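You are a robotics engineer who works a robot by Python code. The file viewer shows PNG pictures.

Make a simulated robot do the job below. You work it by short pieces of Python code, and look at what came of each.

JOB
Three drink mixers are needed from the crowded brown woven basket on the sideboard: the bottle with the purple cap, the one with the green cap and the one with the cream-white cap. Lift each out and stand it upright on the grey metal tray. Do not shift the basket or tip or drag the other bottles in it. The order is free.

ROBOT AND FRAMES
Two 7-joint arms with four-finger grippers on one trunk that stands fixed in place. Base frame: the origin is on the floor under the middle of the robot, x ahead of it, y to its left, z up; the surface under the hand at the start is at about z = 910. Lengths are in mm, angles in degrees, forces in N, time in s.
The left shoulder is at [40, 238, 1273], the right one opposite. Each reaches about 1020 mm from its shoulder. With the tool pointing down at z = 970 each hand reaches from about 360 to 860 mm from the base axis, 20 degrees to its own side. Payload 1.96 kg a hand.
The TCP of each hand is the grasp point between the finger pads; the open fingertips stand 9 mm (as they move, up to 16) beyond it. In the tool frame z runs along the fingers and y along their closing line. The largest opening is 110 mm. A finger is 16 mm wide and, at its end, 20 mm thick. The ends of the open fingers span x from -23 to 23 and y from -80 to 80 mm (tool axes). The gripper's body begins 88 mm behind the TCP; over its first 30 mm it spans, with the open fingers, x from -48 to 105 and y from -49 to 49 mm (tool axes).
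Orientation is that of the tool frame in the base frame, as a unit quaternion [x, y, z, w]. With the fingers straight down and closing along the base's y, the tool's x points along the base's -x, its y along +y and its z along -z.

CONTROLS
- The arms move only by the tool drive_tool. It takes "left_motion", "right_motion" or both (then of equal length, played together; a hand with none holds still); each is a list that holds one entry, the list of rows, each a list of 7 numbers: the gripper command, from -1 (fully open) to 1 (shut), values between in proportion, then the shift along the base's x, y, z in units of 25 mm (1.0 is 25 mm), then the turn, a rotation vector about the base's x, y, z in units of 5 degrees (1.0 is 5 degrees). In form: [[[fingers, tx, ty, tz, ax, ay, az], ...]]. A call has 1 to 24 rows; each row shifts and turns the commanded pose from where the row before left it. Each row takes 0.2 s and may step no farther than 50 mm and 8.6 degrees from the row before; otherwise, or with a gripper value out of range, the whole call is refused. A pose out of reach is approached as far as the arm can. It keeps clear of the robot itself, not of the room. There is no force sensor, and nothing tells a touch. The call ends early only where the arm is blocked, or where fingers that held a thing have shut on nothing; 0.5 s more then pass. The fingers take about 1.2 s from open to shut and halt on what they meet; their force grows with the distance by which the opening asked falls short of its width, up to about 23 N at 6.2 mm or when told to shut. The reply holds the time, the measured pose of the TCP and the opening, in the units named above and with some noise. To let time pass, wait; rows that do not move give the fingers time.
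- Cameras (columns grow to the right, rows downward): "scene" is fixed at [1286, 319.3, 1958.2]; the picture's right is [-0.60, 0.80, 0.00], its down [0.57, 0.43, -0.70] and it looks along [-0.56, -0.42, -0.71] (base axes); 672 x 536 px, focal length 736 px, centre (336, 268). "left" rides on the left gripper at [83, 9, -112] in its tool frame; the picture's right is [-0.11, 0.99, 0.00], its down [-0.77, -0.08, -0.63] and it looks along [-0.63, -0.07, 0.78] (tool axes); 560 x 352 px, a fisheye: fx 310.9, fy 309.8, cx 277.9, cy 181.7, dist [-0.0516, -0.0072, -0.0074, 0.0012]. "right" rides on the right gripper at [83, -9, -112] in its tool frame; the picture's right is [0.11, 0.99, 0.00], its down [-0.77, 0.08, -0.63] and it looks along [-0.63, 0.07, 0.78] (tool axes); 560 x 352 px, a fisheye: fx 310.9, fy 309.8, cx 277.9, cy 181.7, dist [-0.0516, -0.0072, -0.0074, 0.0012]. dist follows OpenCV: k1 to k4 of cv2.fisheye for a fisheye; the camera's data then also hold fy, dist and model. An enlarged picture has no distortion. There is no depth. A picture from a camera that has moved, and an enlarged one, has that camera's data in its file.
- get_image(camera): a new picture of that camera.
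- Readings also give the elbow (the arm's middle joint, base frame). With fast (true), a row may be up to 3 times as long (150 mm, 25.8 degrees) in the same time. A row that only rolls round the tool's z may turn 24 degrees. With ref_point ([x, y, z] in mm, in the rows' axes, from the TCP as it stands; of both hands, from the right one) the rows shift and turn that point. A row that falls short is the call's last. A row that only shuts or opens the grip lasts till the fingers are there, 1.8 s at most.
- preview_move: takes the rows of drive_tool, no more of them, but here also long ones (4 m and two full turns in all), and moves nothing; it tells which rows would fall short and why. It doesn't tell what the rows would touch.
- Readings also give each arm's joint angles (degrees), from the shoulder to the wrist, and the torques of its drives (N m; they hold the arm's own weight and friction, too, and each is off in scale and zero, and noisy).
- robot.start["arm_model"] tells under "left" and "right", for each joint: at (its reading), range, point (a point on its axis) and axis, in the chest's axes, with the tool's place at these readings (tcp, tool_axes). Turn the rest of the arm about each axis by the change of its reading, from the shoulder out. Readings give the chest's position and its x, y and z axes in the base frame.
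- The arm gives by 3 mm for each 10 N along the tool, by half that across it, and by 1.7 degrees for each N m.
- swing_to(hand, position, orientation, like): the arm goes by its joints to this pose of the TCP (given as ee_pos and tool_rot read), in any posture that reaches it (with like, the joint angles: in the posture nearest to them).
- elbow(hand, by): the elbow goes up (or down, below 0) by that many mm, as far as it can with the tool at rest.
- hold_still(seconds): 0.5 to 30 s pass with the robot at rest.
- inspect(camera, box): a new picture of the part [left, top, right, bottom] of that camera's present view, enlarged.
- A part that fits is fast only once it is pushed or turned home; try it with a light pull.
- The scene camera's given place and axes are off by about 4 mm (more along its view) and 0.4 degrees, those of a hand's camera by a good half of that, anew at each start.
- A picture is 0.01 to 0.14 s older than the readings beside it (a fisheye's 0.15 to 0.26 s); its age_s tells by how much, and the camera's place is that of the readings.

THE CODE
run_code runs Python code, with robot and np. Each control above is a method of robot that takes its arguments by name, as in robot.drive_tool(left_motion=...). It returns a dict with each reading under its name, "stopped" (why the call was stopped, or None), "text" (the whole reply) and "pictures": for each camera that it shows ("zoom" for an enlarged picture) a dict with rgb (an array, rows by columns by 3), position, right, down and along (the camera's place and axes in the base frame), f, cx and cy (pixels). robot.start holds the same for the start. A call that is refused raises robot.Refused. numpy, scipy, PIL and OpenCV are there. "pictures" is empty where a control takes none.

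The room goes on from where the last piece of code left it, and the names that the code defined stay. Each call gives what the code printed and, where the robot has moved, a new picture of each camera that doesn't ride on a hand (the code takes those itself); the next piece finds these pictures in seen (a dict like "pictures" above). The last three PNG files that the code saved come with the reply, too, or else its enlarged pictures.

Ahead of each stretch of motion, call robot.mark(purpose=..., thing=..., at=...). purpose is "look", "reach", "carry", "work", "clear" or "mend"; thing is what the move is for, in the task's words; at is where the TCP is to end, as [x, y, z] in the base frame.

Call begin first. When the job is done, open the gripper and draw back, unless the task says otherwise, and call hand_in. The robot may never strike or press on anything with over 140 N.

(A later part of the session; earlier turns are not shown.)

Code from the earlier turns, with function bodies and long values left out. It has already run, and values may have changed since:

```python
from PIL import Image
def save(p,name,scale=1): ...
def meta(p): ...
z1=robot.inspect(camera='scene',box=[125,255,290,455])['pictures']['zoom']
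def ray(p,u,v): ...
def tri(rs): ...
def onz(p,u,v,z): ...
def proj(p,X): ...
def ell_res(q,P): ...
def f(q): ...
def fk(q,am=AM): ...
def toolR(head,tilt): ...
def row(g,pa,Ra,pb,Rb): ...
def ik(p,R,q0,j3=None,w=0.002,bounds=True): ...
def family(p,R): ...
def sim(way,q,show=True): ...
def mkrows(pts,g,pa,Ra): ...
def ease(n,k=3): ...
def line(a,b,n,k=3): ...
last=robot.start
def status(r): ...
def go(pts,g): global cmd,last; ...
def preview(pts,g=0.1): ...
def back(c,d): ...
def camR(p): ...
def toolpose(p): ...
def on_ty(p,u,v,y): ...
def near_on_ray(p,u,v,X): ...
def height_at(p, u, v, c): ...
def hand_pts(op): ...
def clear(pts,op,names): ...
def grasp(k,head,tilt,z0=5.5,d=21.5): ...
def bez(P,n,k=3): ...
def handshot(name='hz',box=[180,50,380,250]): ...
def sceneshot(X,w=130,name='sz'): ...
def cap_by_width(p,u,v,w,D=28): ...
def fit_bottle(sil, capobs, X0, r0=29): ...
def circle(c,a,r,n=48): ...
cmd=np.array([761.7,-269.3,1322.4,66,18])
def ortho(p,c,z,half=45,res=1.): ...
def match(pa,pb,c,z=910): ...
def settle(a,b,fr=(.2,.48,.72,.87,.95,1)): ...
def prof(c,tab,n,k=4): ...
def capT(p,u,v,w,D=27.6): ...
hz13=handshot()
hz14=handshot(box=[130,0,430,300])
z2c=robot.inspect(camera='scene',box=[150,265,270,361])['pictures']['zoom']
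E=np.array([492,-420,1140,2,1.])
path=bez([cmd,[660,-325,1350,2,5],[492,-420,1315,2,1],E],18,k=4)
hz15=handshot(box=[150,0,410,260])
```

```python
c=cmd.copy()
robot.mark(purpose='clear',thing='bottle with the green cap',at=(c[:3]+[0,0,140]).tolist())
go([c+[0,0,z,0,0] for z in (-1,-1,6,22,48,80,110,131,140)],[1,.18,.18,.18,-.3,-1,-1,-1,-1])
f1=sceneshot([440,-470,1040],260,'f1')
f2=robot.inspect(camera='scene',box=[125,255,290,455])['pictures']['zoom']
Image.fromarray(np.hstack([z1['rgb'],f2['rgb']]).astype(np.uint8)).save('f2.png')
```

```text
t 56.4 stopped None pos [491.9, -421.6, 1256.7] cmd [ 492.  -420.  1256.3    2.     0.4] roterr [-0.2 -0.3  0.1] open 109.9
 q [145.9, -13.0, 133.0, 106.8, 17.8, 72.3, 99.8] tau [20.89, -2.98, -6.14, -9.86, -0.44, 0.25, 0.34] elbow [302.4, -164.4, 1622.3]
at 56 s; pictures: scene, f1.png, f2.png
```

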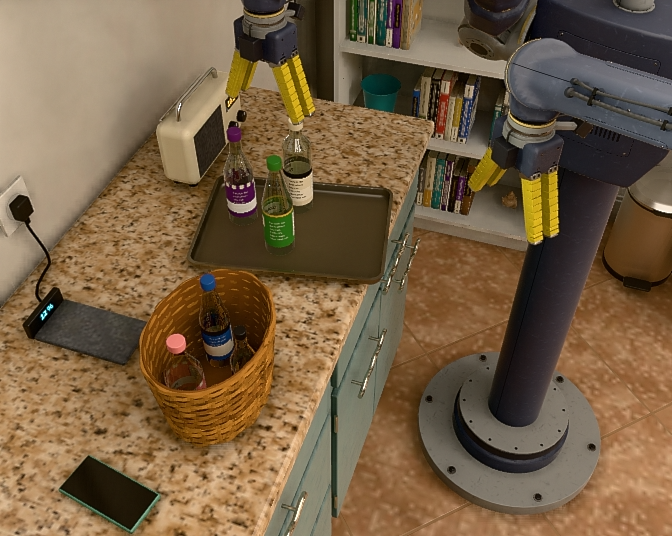

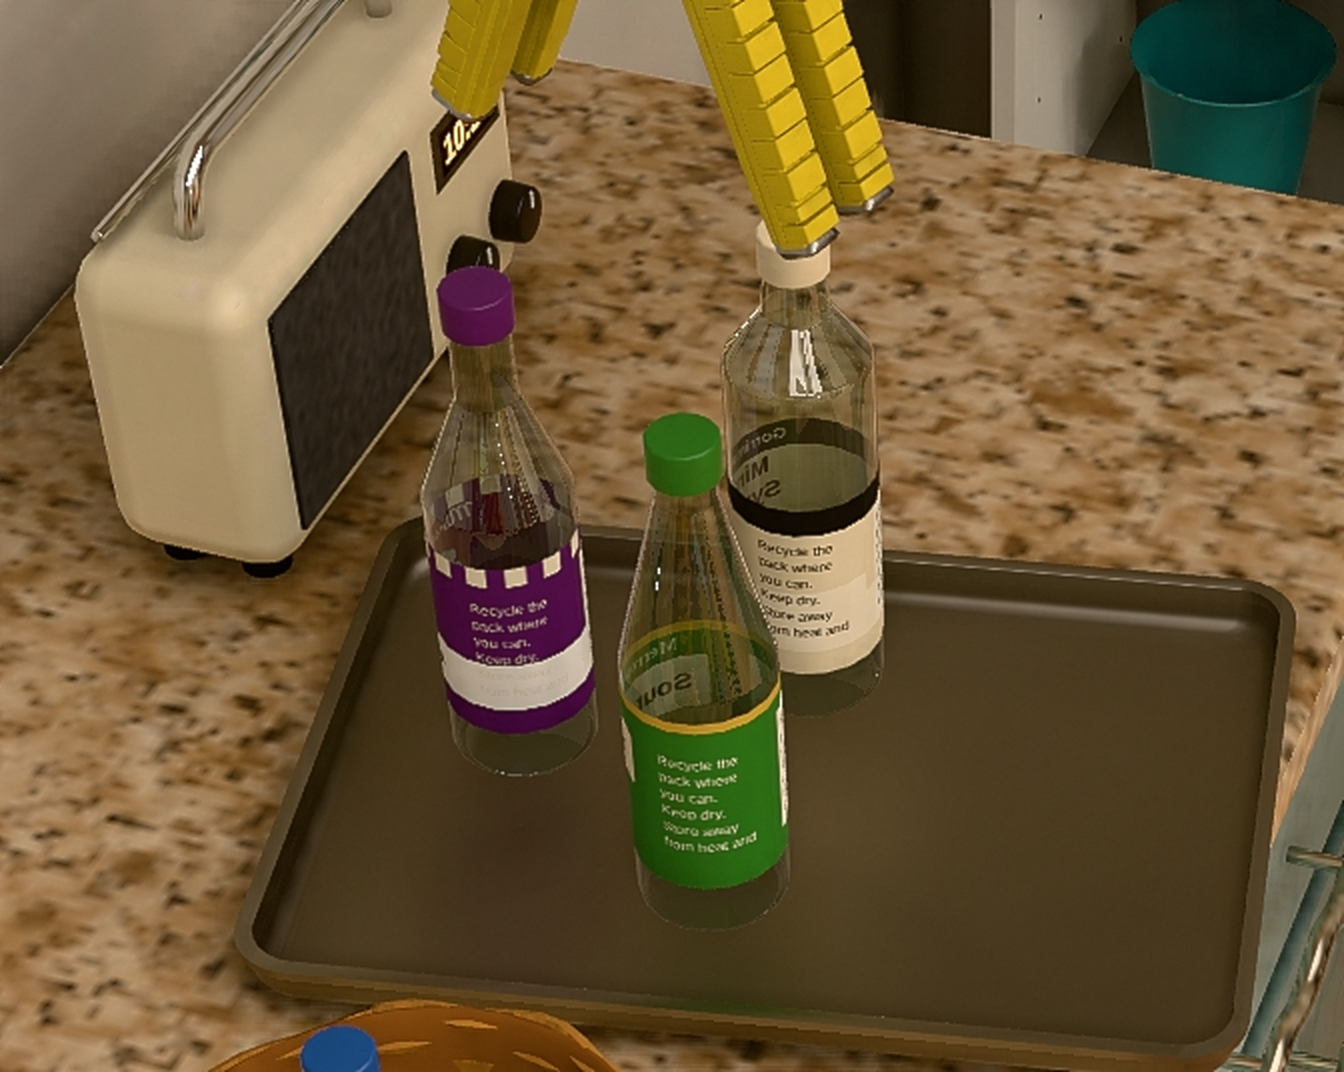

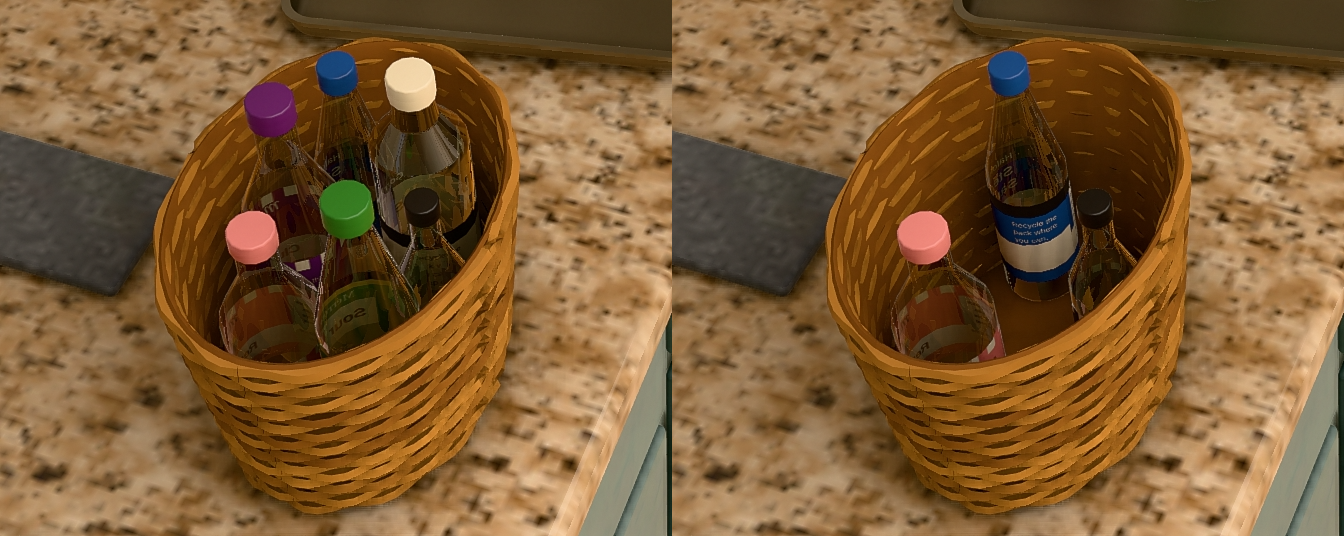

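Request:
hand_in()

```text
Handed in.
```

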